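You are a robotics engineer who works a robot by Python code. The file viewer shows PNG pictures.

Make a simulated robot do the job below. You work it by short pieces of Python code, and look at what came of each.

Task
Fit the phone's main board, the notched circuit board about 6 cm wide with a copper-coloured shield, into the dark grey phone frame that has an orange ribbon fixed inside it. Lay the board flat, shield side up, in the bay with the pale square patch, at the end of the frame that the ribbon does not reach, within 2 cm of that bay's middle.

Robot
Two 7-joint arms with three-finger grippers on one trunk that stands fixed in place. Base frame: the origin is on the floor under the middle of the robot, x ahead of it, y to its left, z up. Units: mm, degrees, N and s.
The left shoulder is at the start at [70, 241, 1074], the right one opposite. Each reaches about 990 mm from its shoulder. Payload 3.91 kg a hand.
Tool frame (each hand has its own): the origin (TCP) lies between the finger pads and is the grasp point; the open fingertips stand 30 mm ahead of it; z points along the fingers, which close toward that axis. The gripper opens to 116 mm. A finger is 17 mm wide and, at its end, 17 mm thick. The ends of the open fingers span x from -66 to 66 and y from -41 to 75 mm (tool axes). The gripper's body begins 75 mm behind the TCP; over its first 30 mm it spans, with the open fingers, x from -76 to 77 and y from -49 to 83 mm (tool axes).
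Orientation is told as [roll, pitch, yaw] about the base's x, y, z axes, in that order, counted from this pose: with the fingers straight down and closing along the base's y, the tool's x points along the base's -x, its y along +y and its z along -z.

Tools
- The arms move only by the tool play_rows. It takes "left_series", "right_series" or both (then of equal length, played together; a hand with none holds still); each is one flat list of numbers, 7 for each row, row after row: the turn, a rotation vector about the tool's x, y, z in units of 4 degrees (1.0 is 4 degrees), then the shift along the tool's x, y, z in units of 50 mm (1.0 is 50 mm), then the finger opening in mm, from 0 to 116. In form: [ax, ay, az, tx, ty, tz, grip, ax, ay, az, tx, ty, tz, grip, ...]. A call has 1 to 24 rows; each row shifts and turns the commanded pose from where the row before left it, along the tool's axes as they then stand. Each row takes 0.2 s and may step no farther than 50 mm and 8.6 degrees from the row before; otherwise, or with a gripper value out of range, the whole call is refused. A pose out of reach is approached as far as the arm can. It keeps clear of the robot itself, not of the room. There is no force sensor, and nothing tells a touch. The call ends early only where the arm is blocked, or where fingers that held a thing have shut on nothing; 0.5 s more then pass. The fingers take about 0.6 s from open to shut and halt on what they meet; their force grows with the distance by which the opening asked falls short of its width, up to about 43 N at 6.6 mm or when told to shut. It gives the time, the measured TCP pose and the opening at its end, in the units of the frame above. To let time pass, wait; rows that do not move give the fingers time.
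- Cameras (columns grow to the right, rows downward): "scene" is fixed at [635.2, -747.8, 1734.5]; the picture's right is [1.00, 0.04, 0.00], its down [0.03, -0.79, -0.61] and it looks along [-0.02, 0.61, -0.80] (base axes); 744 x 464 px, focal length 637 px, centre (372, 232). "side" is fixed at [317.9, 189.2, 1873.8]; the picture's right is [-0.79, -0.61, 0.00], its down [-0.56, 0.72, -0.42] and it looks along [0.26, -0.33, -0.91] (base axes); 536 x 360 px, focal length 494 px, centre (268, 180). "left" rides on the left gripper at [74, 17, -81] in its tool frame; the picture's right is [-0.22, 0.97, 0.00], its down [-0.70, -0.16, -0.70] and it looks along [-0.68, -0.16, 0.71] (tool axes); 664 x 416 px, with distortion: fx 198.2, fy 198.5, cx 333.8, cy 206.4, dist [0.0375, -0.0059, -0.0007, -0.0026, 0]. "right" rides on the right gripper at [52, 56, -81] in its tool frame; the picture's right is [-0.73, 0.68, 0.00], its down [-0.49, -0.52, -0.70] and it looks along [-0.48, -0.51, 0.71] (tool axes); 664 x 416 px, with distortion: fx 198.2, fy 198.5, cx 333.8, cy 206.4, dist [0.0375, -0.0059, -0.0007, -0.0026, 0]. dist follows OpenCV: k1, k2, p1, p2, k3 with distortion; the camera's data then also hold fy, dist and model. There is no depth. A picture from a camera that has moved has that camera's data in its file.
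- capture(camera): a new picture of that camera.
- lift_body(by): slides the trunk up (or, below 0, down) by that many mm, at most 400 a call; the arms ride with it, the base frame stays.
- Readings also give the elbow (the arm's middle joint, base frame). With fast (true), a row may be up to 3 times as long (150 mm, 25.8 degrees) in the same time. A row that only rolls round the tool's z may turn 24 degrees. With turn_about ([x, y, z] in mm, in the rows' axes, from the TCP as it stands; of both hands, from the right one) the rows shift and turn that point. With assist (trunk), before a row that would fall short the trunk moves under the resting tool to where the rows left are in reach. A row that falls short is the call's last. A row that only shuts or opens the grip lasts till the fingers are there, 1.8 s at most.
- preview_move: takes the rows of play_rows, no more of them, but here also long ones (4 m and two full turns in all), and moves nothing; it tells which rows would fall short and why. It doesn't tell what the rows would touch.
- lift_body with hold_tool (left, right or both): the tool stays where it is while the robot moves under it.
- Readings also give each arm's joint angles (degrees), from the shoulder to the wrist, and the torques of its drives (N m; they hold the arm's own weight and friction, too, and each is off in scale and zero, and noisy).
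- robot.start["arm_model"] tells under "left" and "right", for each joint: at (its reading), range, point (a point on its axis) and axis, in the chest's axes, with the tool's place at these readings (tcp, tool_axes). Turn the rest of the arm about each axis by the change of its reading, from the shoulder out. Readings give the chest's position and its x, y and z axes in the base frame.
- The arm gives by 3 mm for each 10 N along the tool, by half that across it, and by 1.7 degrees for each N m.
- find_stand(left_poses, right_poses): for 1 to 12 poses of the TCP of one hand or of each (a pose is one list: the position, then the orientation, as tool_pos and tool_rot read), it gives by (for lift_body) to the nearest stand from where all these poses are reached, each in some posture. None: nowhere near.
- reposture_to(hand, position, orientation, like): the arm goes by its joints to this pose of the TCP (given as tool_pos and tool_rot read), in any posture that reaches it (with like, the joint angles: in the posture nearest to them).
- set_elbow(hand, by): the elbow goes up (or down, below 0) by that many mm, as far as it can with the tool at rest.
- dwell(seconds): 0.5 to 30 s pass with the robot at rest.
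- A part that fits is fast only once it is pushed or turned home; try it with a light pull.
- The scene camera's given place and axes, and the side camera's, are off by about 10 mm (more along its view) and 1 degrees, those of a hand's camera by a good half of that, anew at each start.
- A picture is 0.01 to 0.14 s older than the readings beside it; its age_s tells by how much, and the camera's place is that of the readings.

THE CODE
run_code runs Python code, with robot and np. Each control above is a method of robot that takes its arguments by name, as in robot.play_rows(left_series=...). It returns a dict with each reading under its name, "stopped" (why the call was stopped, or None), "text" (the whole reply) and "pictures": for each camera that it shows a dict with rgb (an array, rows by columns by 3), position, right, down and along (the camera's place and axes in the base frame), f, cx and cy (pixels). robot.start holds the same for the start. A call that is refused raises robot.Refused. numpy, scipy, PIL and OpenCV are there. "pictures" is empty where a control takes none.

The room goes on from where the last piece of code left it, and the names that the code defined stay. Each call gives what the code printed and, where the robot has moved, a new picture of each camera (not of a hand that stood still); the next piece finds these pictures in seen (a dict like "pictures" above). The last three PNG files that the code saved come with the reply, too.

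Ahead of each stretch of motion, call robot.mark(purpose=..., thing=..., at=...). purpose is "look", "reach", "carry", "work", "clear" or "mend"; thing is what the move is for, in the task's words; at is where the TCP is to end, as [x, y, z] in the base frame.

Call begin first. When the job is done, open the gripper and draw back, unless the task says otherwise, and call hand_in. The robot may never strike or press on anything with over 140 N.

Request:
begin()

```text
The code runs in /workdir/runs/start0.
t: 0.0
left_tool_pos: [626.6, 174.7, 989.2]
left_tool_rot: [0.0, 0.0, 0.0]
left_opening: 115.9
left_joint angles: [151.3, 1.0, 9.8, 91.9, 13.1, -70.5, 30.8]
left_joint torques: [15.59, 1.88, 0.83, -8.11, 0.23, -0.31, -0.02]
left_elbow: [274.6, 243.8, 1383.3]
right_tool_pos: [466.6, -349.4, 879.6]
right_tool_rot: [0.0, 0.1, -0.1]
right_opening: 115.9
right_joint angles: [161.3, 10.1, -12.3, 125.0, 1.0, -40.3, 3.2]
right_joint torques: [15.4, -3.95, 1.13, -7.44, 0.53, 0.0, -0.33]
right_elbow: [216.3, -312.0, 1407.9]
trunk travel left (down, up): [-611.0, 229.0]
chest position: [4.9, -0.4, 1072.9]
chest axes: [[1.0, -0.0002, -0.0037], [0.0002, 1.0, 0.0006], [0.0037, -0.0006, 1.0]]
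at 0 s; pictures: scene, right, left, side
```

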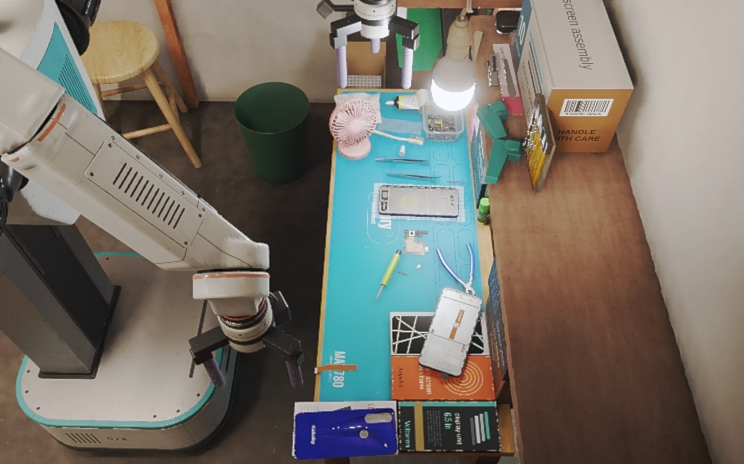

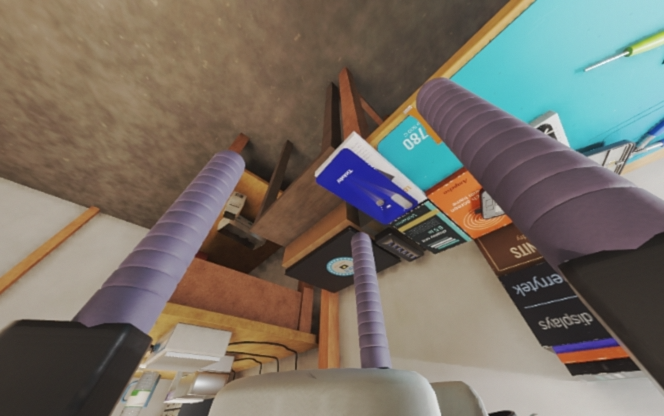

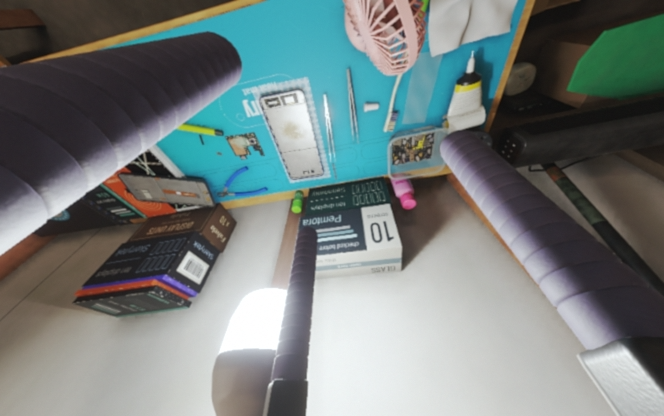

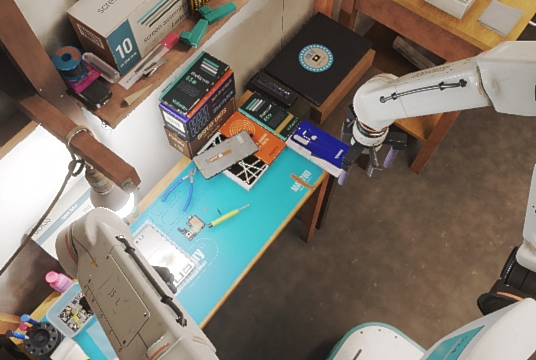

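```python
from PIL import Image
import cv2
print(robot.start.keys())
P=robot.start['pictures']
for k,p in P.items():
    print(k,{a:(b if a!='rgb' else b.shape) for a,b in p.items()})
def crop(p,box,s,name):
    im=Image.fromarray(p['rgb']).crop(box)
    im=im.resize((im.width*s,im.height*s),Image.BICUBIC); im.save(name)
crop(P['scene'],(360,160,520,400),5,'a.png')
crop(P['side'],(120,110,320,300),5,'b.png')
crop(P['left'],(100,70,340,230),5,'c.png')
print(robot.start['arm_model'])
```

```text
dict_keys(['stopped', 'text', 't', 'left_tool_pos', 'left_tool_rot', 'left_opening', 'left_joint angles', 'left_joint torques', 'left_elbow', 'right_tool_pos', 'right_tool_rot', 'right_opening', 'right_joint angles', 'right_joint torques', 'right_elbow', 'trunk travel left (down, up)', 'chest position', 'chest axes', 'pictures', 'arm_model'])
scene {'position': array([ 635.2, -747.8, 1734.5]), 'right': array([0.9992, 0.0392, 0.    ]), 'down': array([ 0.0312, -0.7948, -0.6061]), 'along': array([-0.0238,  0.6056, -0.7954]), 'f': 637.4, 'cx': 372.0, 'cy': 232.0, 'age_s': 0.129, 'rgb': (464, 744, 3)}
right {'position': array([ 414.7, -294.2,  959.6]), 'right': array([7.330e-01, 6.802e-01, 7.000e-04]), 'down': array([ 0.487 , -0.5255,  0.6977]), 'along': array([ 0.475 , -0.5111, -0.7163]), 'f': 198.2, 'cx': 333.8, 'cy': 206.4, 'fy': 198.5, 'dist': array([ 0.0375, -0.0059, -0.0007, -0.0026,  0.    ]), 'model': 'radial', 'age_s': 0.134, 'rgb': (416, 664, 3)}
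left {'position': array([ 552.5,  192. , 1069.3]), 'right': array([ 2.225e-01,  9.750e-01, -3.000e-04]), 'down': array([ 0.6967, -0.1587,  0.6995]), 'along': array([ 0.6819, -0.1559, -0.7146]), 'f': 198.2, 'cx': 333.8, 'cy': 206.4, 'fy': 198.5, 'dist': array([ 0.0375, -0.0059, -0.0007, -0.0026,  0.    ]), 'model': 'radial', 'age_s': 0.106, 'rgb': (416, 664, 3)}
side {'position': array([ 317.9,  189.2, 1873.8]), 'right': array([-0.7911, -0.6116,  0.    ]), 'down': array([-0.555 ,  0.7179, -0.4203]), 'along': array([ 0.2571, -0.3325, -0.9074]), 'f': 494.5, 'cx': 268.0, 'cy': 180.0, 'age_s': 0.128, 'rgb': (360, 536, 3)}
{'left': {'at': [151.35, 0.96, 9.81, 91.86, 13.05, -70.47, 30.81], 'range': [[-66.0, 170.0], [-23.0, 147.0], [-147.0, 147.0], [2.0, 144.0], [-164.0, 164.0], [-164.0, 164.0], [-172.0, 172.0]], 'point': [[66.1, 165.7, 0.5], [66.1, 241.6, 0.5], [118.9, 243.5, 98.1], [270.5, 242.5, 310.7], [393.2, 221.5, 277.0], [619.1, 176.1, 145.8], [619.4, 176.1, 90.8]], 'axis': [[0.0, -1.0, 0.0006], [-0.8793, 0.0003, 0.4763], [-0.4762, -0.0173, -0.8792], [0.142, 0.9852, -0.0963], [-0.8518, 0.1711, 0.4951], [-0.4472, -0.7432, 0.4977], [-0.0066, 0.0006, 1.0]], 'slides': [False, False, False, False, False, False, False], 'tcp': [620.5, 176.0, -79.2], 'tool_axes': [[-1.0, 0.0005, -0.0066], [0.0005, 1.0, -0.0006], [0.0066, -0.0006, -1.0]]}, 'right': {'at': [161.33, 10.08, -12.32, 125.05, 1.02, -40.29, 3.17], 'range': [[-66.0, 170.0], [-23.0, 147.0], [-147.0, 147.0], [2.0, 144.0], [-164.0, 164.0], [-164.0, 164.0], [-172.0, 172.0]], 'point': [[66.1, -164.5, 0.7], [66.1, -240.4, 0.8], [100.7, -259.7, 104.5], [211.2, -311.8, 335.2], [307.7, -329.3, 251.6], [458.8, -348.4, 34.6], [459.2, -348.5, -20.4]], 'axis': [[0.0, -1.0, 0.0006], [0.9485, -0.0002, -0.3166], [0.3118, -0.1745, 0.934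], [0.2566, 0.9619, 0.094], [0.57, -0.072, -0.8185], [0.0509, -0.8648, -0.4995], [0.0063, -0.0004, -1.0]], 'slides': [False, False, False, False, False, False, False], 'tcp': [460.2, -348.5, -190.4], 'tool_axes': [[-1.0, 0.0002, -0.0063], [0.0002, 1.0, -0.0004], [0.0063, -0.0004, -1.0]]}}
at 0 s; pictures: a.png, b.png, c.png
```

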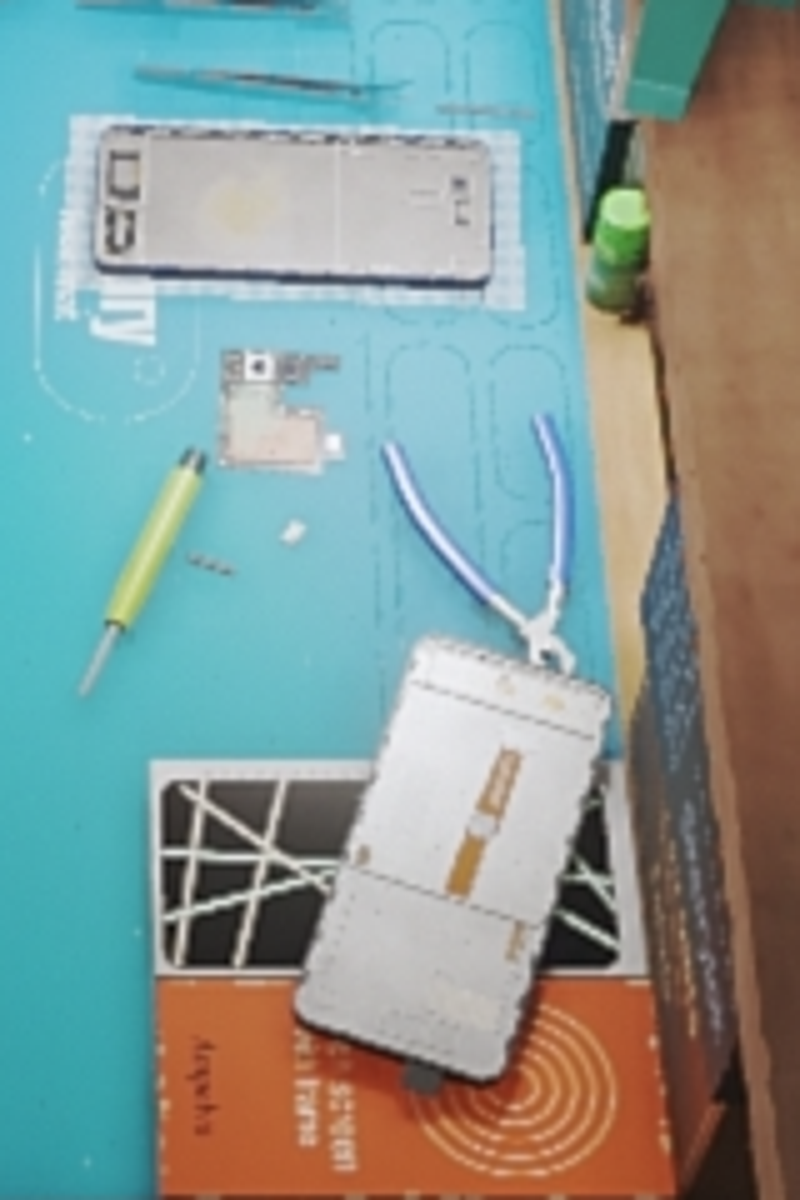

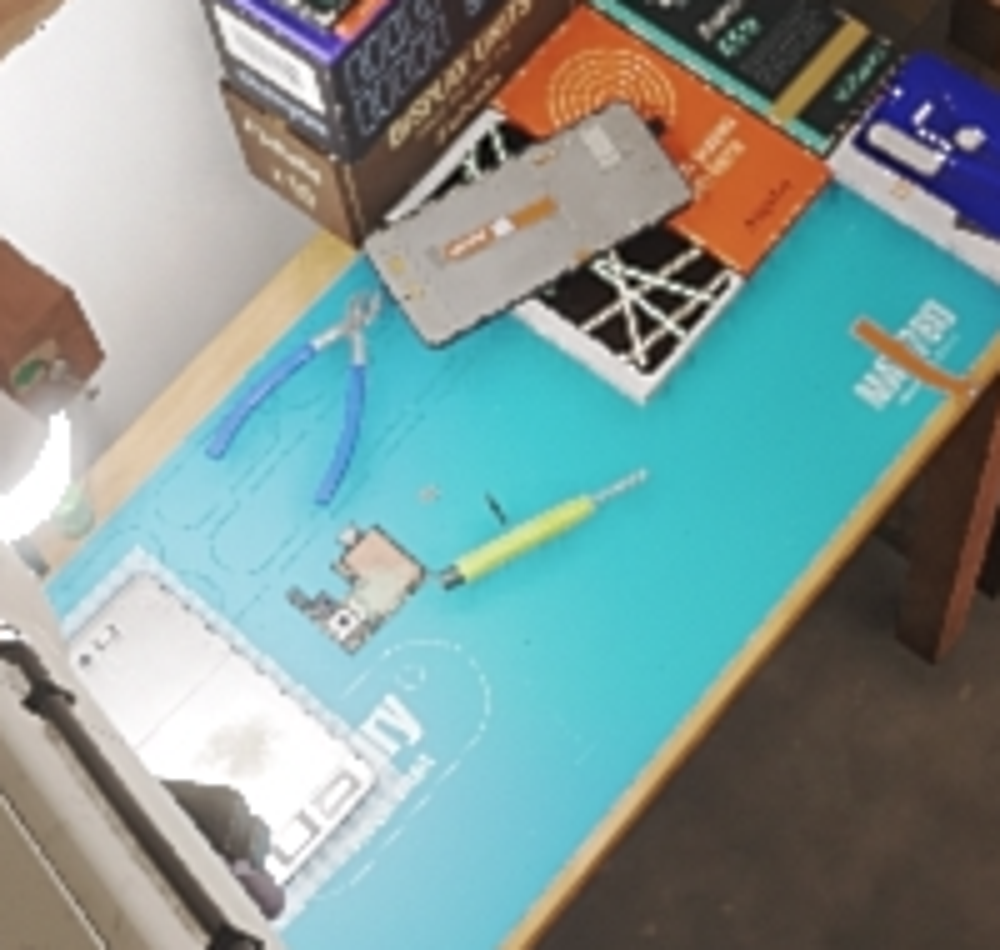

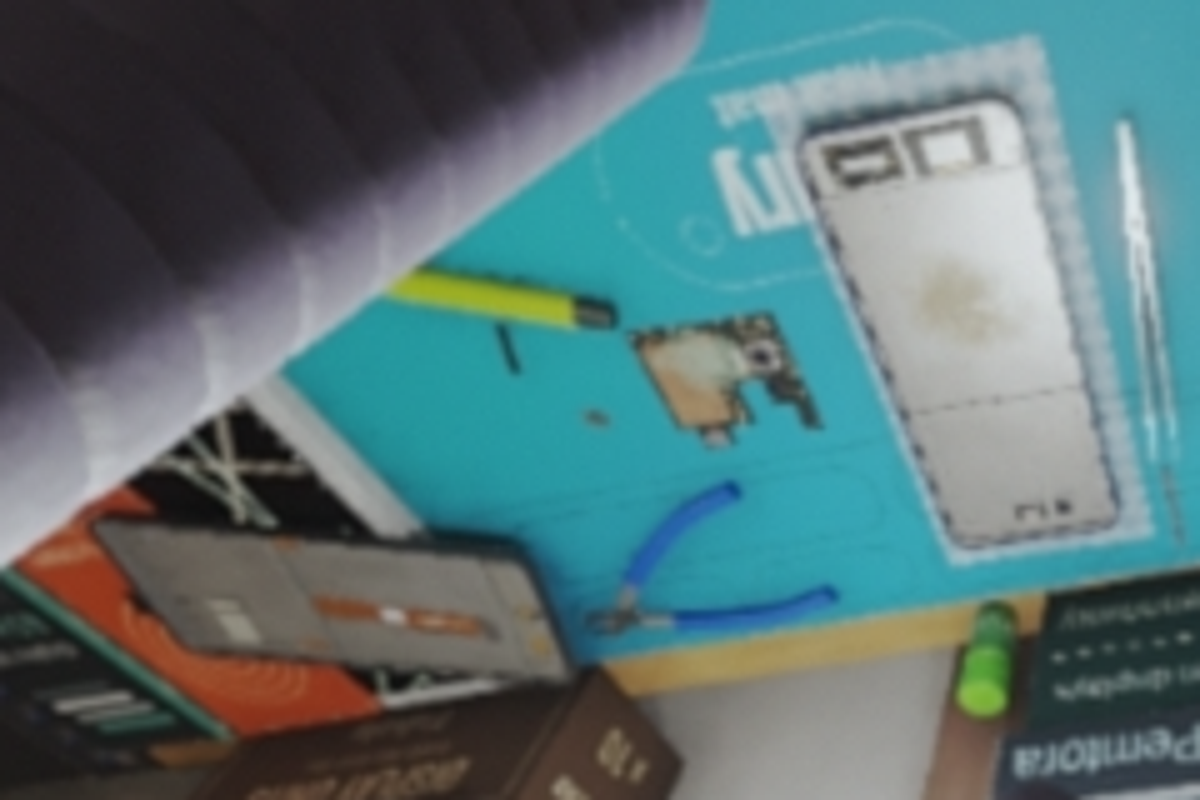

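```python
def avg(cam,n=8):
    ps=[robot.capture(camera=cam)['pictures'][cam] for i in range(n)]
    p=dict(ps[-1]); p['rgb']=np.clip(np.mean([q['rgb'].astype(float) for q in ps],0),0,255).astype(np.uint8); return p
A={c:avg(c) for c in ['scene','side','left','right']}
def cropg(p,box,s,name,step=10):
    from PIL import ImageDraw
    im=Image.fromarray(p['rgb']).crop(box)
    im=im.resize((im.width*s,im.height*s),Image.BICUBIC)
    d=ImageDraw.Draw(im)
    for u in range((box[0]//step+1)*step,box[2],step):
        x=(u-box[0]+0.5)*s; d.line([x,0,x,8],fill='red'); d.text((x+2,8),str(u),fill='red')
    for v in range((box[1]//step+1)*step,box[3],step):
        y=(v-box[1]+0.5)*s; d.line([0,y,8,y],fill='red'); d.text((10,y-5),str(v),fill='red')
    im.save(name)
cropg(A['scene'],(385,215,445,275),16,'a.png')
cropg(A['side'],(165,200,225,260),16,'b.png')
cropg(A['left'],(210,115,280,175),16,'c.png')
```

```text
at 0 s; pictures: a.png, b.png, c.png
```

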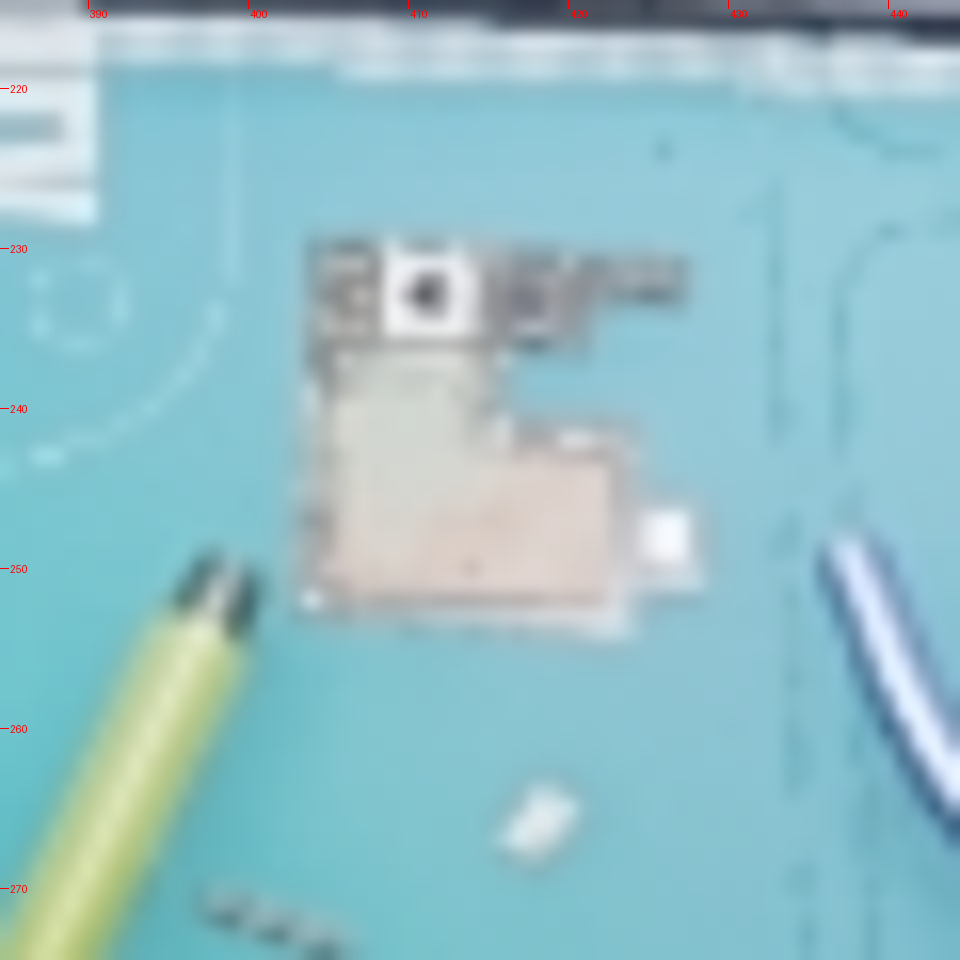

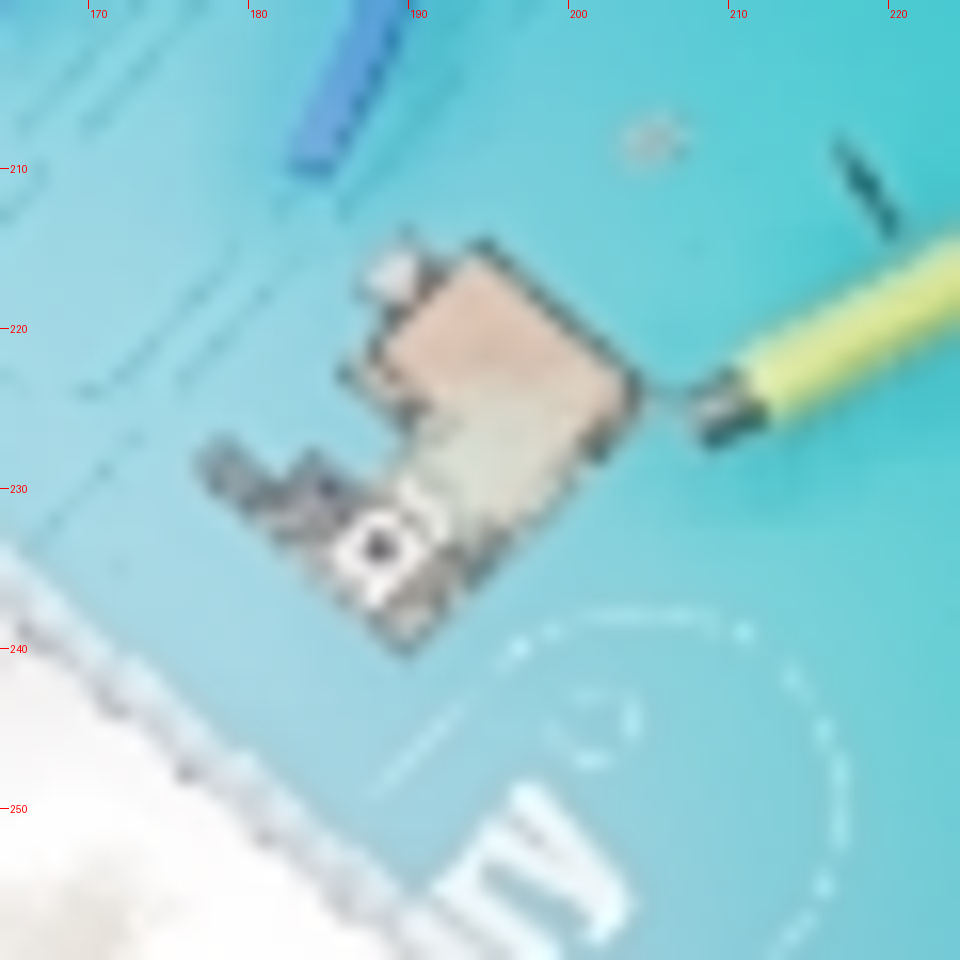

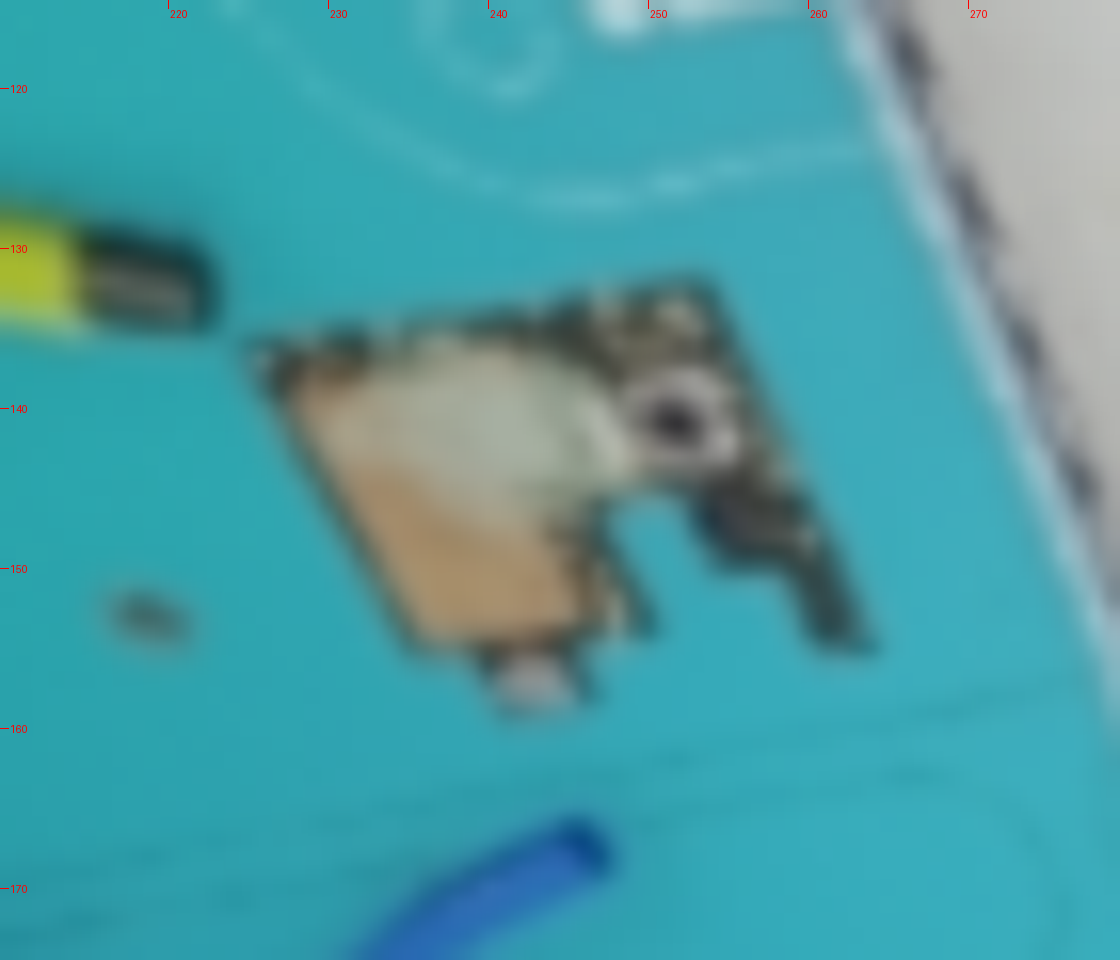

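```python
cropg(A['scene'],(385,275,505,405),9,'a.png')
cropg(A['side'],(180,110,300,200),10,'b.png')
cropg(A['left'],(100,140,230,225),10,'c.png')
```

```text
at 0 s; pictures: a.png, b.png, c.png
```

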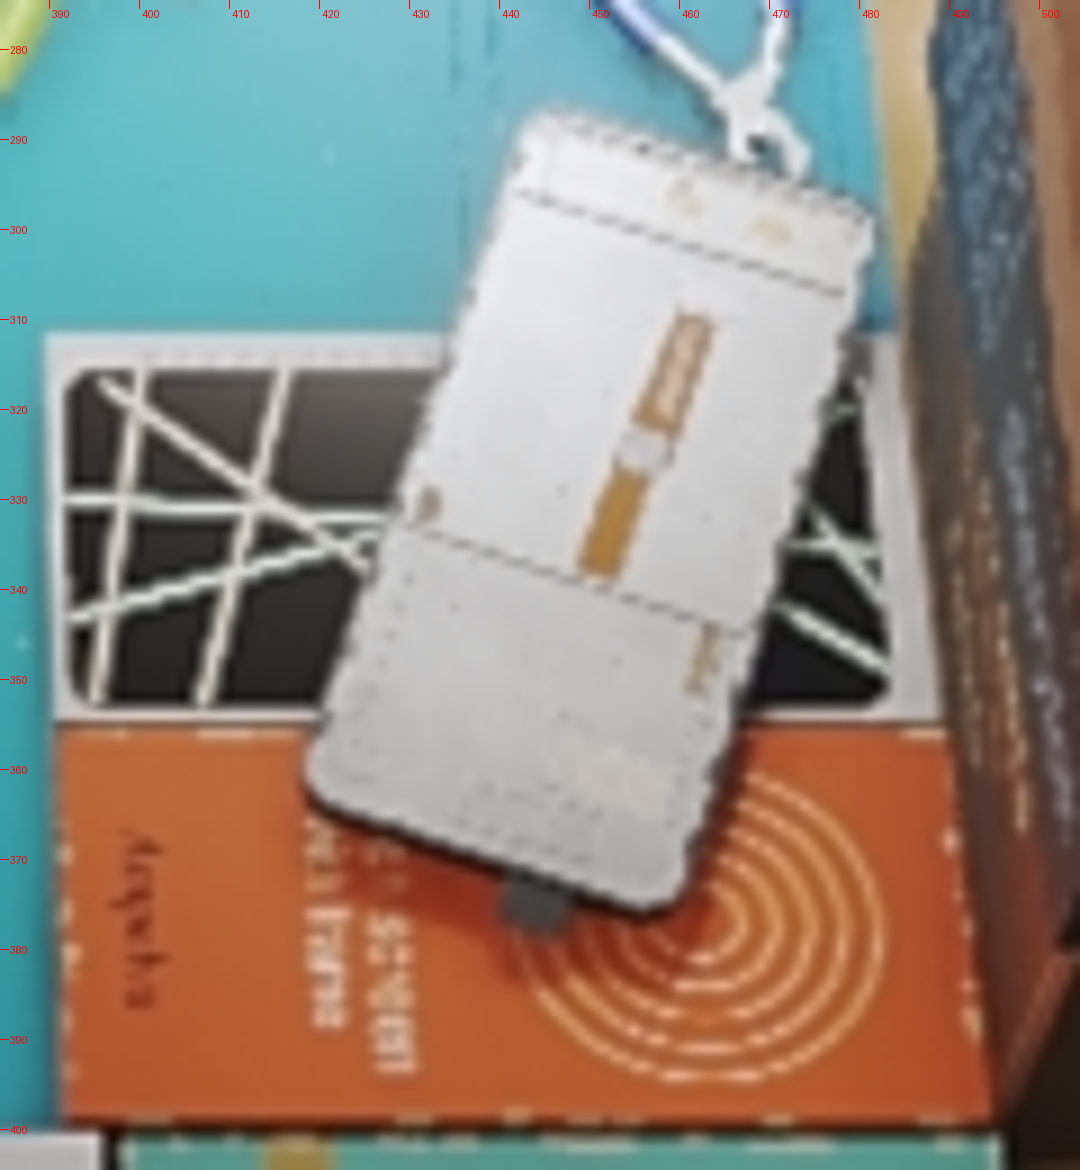

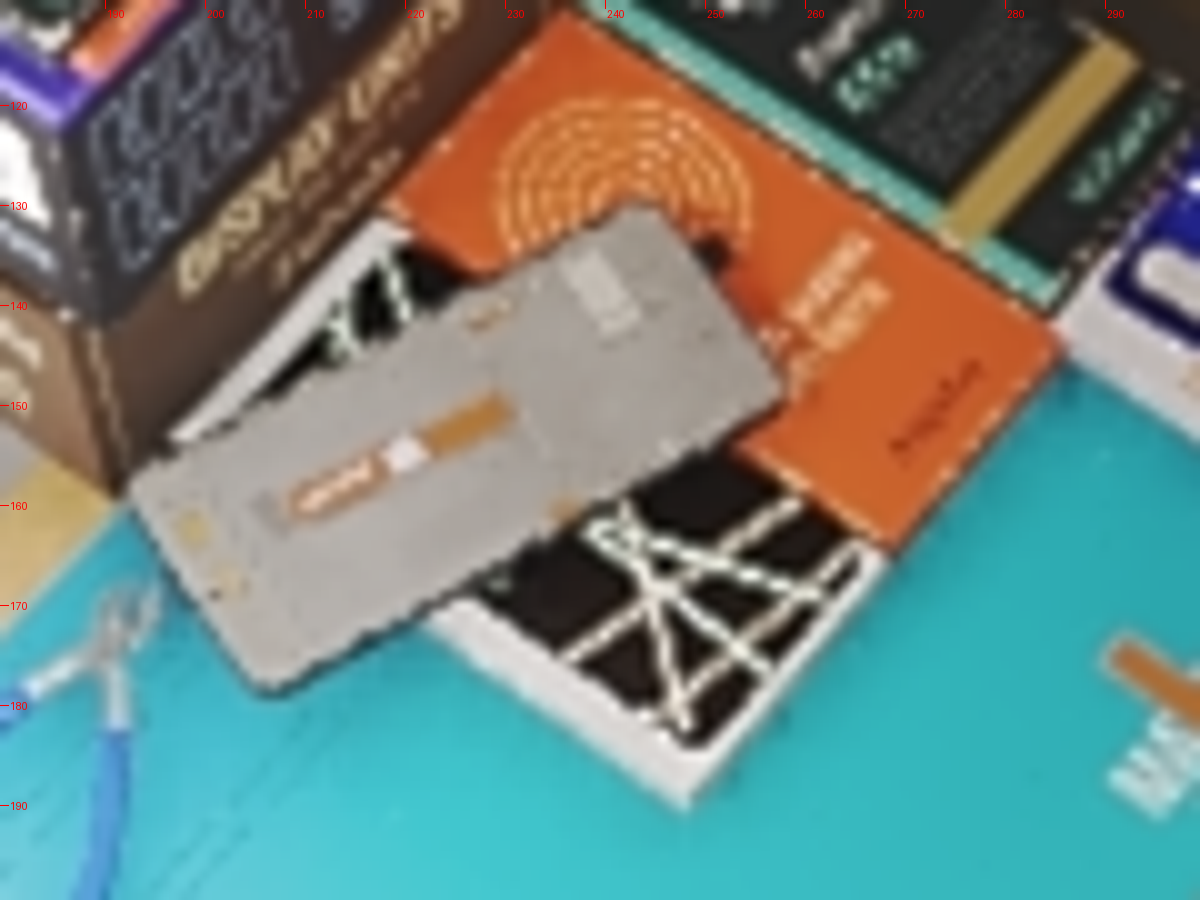

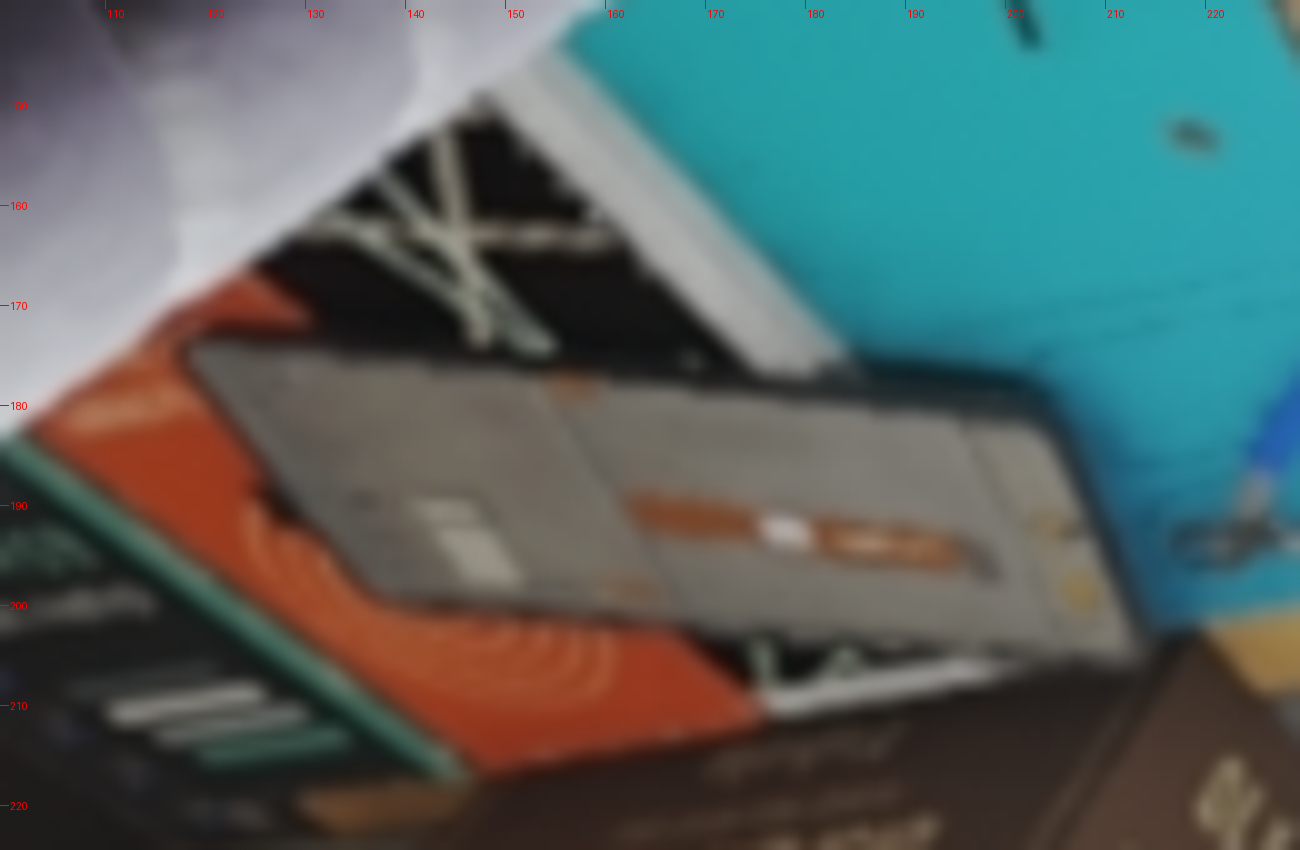

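```python
from scipy.spatial.transform import Rotation as Rot
from scipy.optimize import least_squares
np.set_printoptions(precision=1,suppress=True,linewidth=160)
def Rc(p): return np.array([p['right'],p['down'],p['along']],float).T
def norm_xy(p,uv):
    uv=np.array(uv,float).reshape(-1,2)
    if 'dist' in p:
        K=np.array([[p['f'],0,p['cx']],[0,p['fy'],p['cy']],[0,0,1]])
        return cv2.undistortPointsIter(uv.reshape(-1,1,2),K,np.array(p['dist'],float),None,None,(3,100,1e-9)).reshape(-1,2)
    return (uv-[p['cx'],p['cy']])/p['f']
def ray(p,uv):
    xy=norm_xy(p,uv)[0]; d=Rc(p)@np.array([xy[0],xy[1],1]); return np.array(p['position'],float),d/np.linalg.norm(d)
def proj(p,X):
    X=np.array(X,float).reshape(-1,3); c=(X-p['position'])@Rc(p)
    x=c[:,0]/c[:,2]; y=c[:,1]/c[:,2]
    if 'dist' in p:
        k1,k2,p1,p2,k3=p['dist']; r2=x*x+y*y; g=1+k1*r2+k2*r2*r2
        xd=x*g+2*p1*x*y+p2*(r2+2*x*x); yd=y*g+p1*(r2+2*y*y)+2*p2*x*y
        return np.c_[p['f']*xd+p['cx'],p['fy']*yd+p['cy']]
    return np.c_[p['f']*x+p['cx'],p['f']*y+p['cy']]
def onz(p,uv,z):
    o,d=ray(p,uv); return o+d*(z-o[2])/d[2]
def tri(obs):
    M=np.zeros((3,3)); b=np.zeros(3); rs=[]
    for p,uv in obs:
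        o,d=ray(p,uv); Q=np.eye(3)-np.outer(d,d); M+=Q; b+=Q@o; rs.append((o,Q))
    X=np.linalg.solve(M,b); return X,[round(float(np.linalg.norm(Q@(X-o))),1) for o,Q in rs]
pts={
 'lens':dict(scene=(411.2,232.8),side=(188.2,233.7),left=(251.6,140.9)),
 'b_c1':dict(scene=(403.7,229.4),side=(189.8,240.6),left=(253.8,131.3)),
 'b_c2':dict(scene=(403.1,252.8),side=(205,223.7),left=(224.5,135.8)),
 'b_c3':dict(scene=(423.8,254.2),side=(194.7,214.2),left=(235,155.8)),
 'b_arm':dict(scene=(427.5,230.6),side=(176.5,228.6),left=(264.5,155.3)),
 'b_tab':dict(scene=(426.1,248.2),side=(189.2,216.8),left=(243,157.2)),
 'bit':dict(scene=(418.2,265.8),side=(205.2,208.2),left=(218.7,153)),
 'ribw':dict(scene=(456,324.7),side=(220,155),left=(178,192.6)),
 'ribend':dict(scene=(450.7,338.5),side=(230.3,150),left=(162.3,190.5)),
 'gold1':dict(scene=(470.2,299.8),side=(198.8,162.3),left=(207.5,198.6)),
 'gold2':dict(scene=(432.2,330.5),side=(235.8,160.5),left=(156.5,178.2)),
 'gold3':dict(scene=(463,347.8),side=(228.3,141),left=(162,198.3)),
 'boxc':dict(scene=(389.5,311.3),side=(248,190.4)),
 'boxm':dict(scene=(390.7,354.8),side=(268.5,165.2)),
 'boxm2':dict(scene=(489.5,355),side=(217.7,130),left=(176.5,211)),
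 'boxc3':dict(scene=(495.5,399),side=(236.3,110.3),left=(147,217)),
 'circ':dict(scene=(389.5,233.3),side=(201.3,244.9),left=(240,116.5)),
}
for k,v in pts.items():
    print(k,*tri([(A[c],uv) for c,uv in v.items()]), '| sc+si',*tri([(A[c],v[c]) for c in ['scene','side']]))
```

```text
lens [688.4   9.5 741.1] [6.2, 15.1, 9.9] | sc+si [690.    3.9 754.4] [9.0, 9.0]
b_c1 [674.4  20.  738.3] [6.8, 15.6, 10.0] | sc+si [676.   13.8 751.8] [9.5, 9.5]
b_c2 [673.5 -35.1 735.3] [6.5, 16.6, 11.1] | sc+si [675.7 -40.7 749.8] [9.7, 9.7]
b_c3 [711.7 -38.4 735.9] [5.1, 14.5, 10.3] | sc+si [713.1 -43.3 749.9] [7.9, 7.9]
b_arm [720.3  17.2 739. ] [6.0, 15.0, 10.0] | sc+si [721.3  11.4 753.1] [8.6, 8.6]
b_tab [716.8 -24.8 737.2] [5.6, 15.0, 10.3] | sc+si [718.  -29.9 751.5] [8.4, 8.4]
bit [701.  -65.6 735.3] [5.3, 15.4, 11.1] | sc+si [702.7 -70.7 750.6] [8.2, 8.2]
ribw [ 763.6 -197.5  746.2] [4.2, 14.6, 12.3] | sc+si [ 765.1 -200.1  762.4] [6.5, 6.5]
ribend [ 752.6 -224.9  745.7] [3.9, 14.3, 12.7] | sc+si [ 754.5 -227.2  762. ] [5.9, 5.9]
gold1 [ 791.2 -147.4  748.4] [4.7, 15.3, 12.8] | sc+si [ 792.2 -150.6  765.5] [6.9, 6.9]
gold2 [ 722.  -210.   745.9] [4.1, 14.4, 11.9] | sc+si [ 723.8 -212.8  761.8] [6.5, 6.5]
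gold3 [ 772.4 -242.4  746.3] [3.8, 15.0, 13.9] | sc+si [ 774.7 -244.1  762.5] [6.1, 6.1]
boxc [ 650.6 -171.3  751. ] [7.4, 7.4] | sc+si [ 650.6 -171.3  751. ] [7.4, 7.4]
boxm [ 653.6 -256.8  752.2] [6.4, 6.4] | sc+si [ 653.6 -256.8  752.2] [6.4, 6.4]
boxm2 [ 818.  -252.   740.2] [4.8, 15.4, 14.2] | sc+si [ 819.1 -253.8  758.7] [6.1, 6.1]
boxc3 [ 819.7 -330.8  741.1] [4.3, 13.2, 13.9] | sc+si [ 821.8 -331.   756.6] [4.4, 4.4]
circ [646.8  10.5 737.2] [7.0, 14.7, 9.1] | sc+si [648.4   4.8 749.5] [9.4, 9.4]
at 0 s; pictures: none, as the robot has not moved
```

```python
cropg(A['scene'],(305,0,485,120),7,'a.png')
cropg(A['scene'],(175,280,325,400),8,'b.png')
cropg(A['side'],(325,95,425,195),10,'c.png')
```

```text
at 0 s; pictures: a.png, b.png, c.png
```

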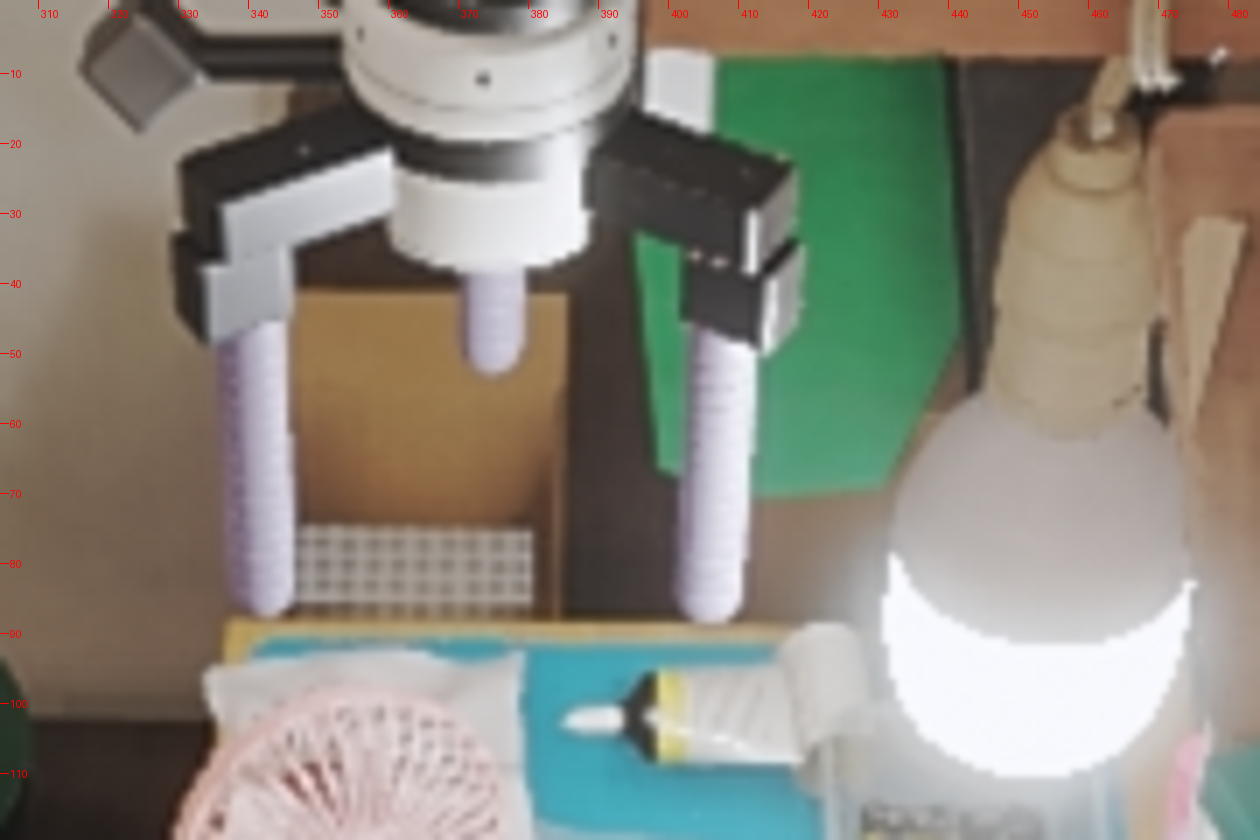

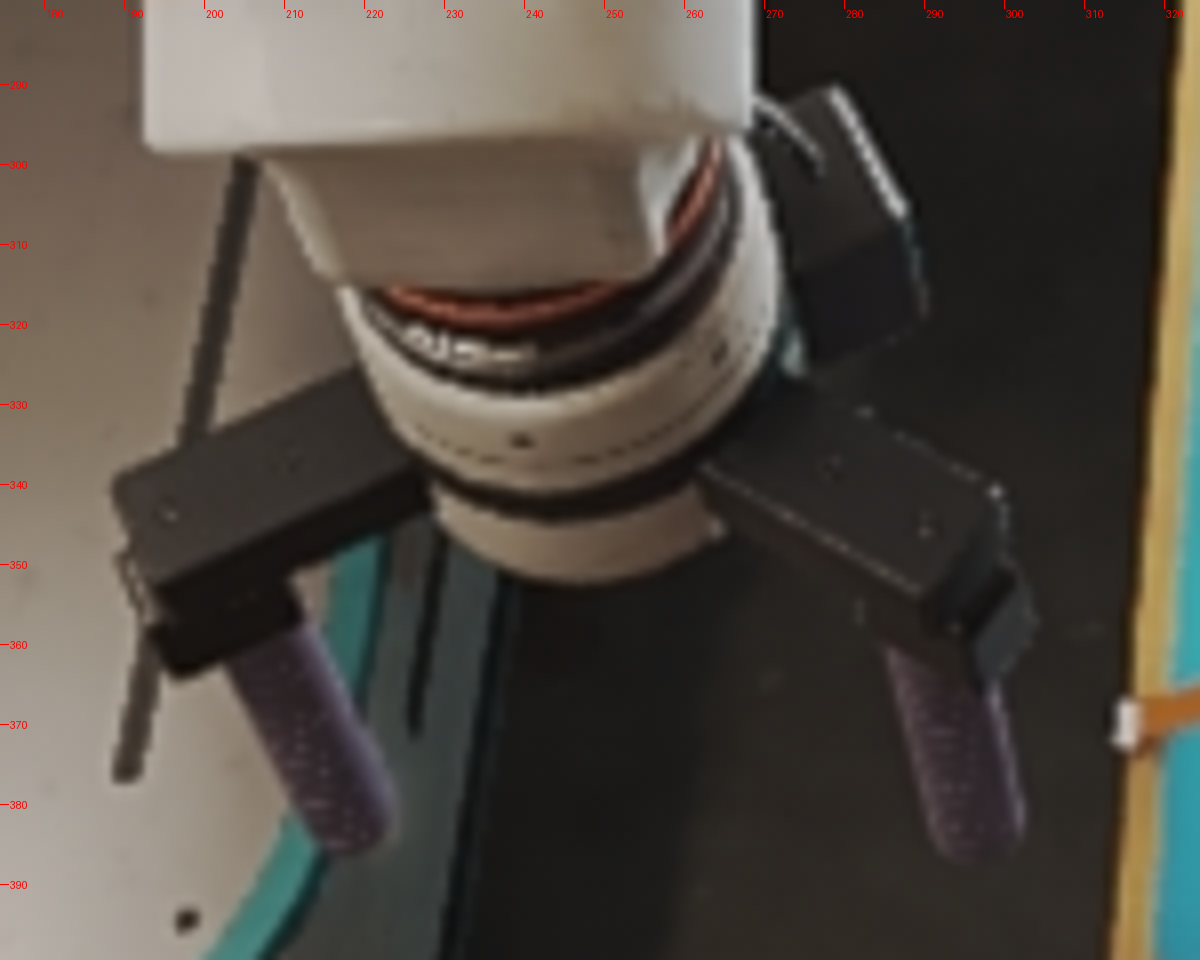

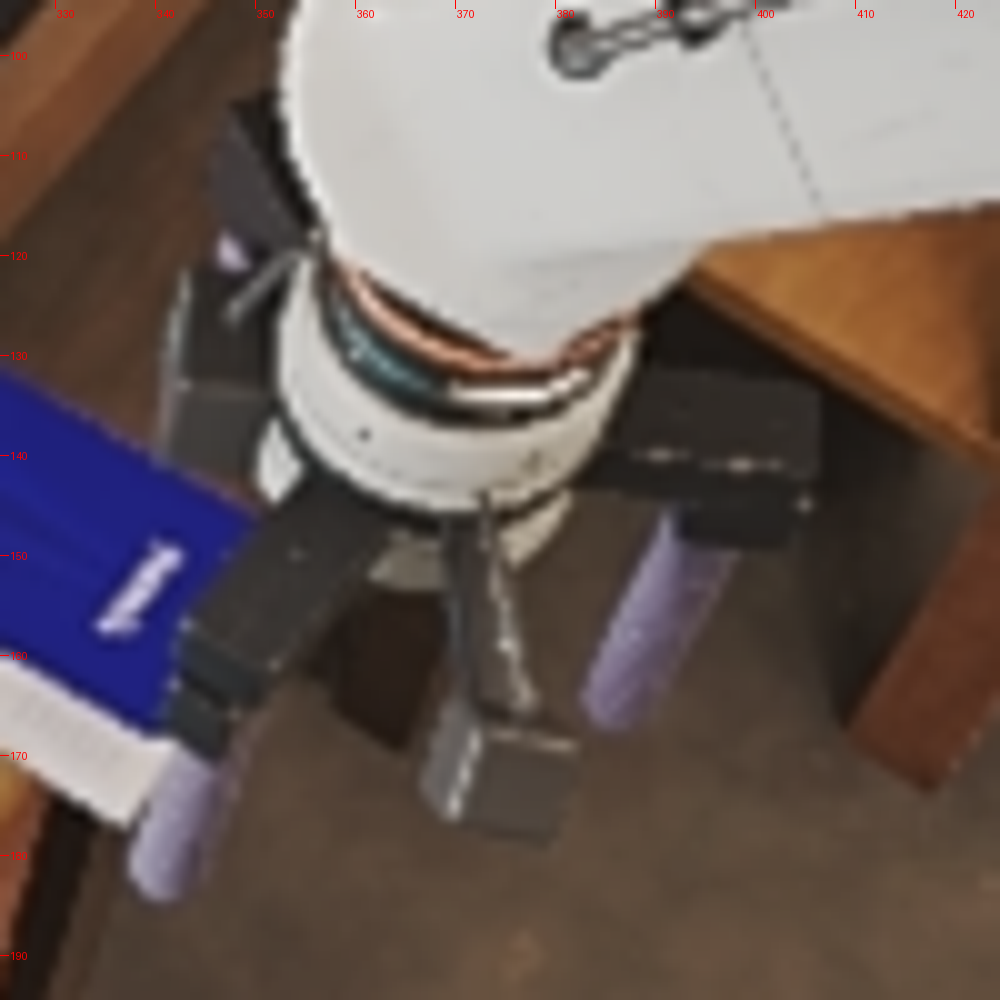

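```python
cropg(A['left'],(0,0,664,416),2,'a.png',50)
cropg(A['right'],(0,0,664,416),2,'b.png',50)
cropg(A['scene'],(280,0,660,464),3,'c.png',20)
```

```text
at 0 s; pictures: a.png, b.png, c.png
```

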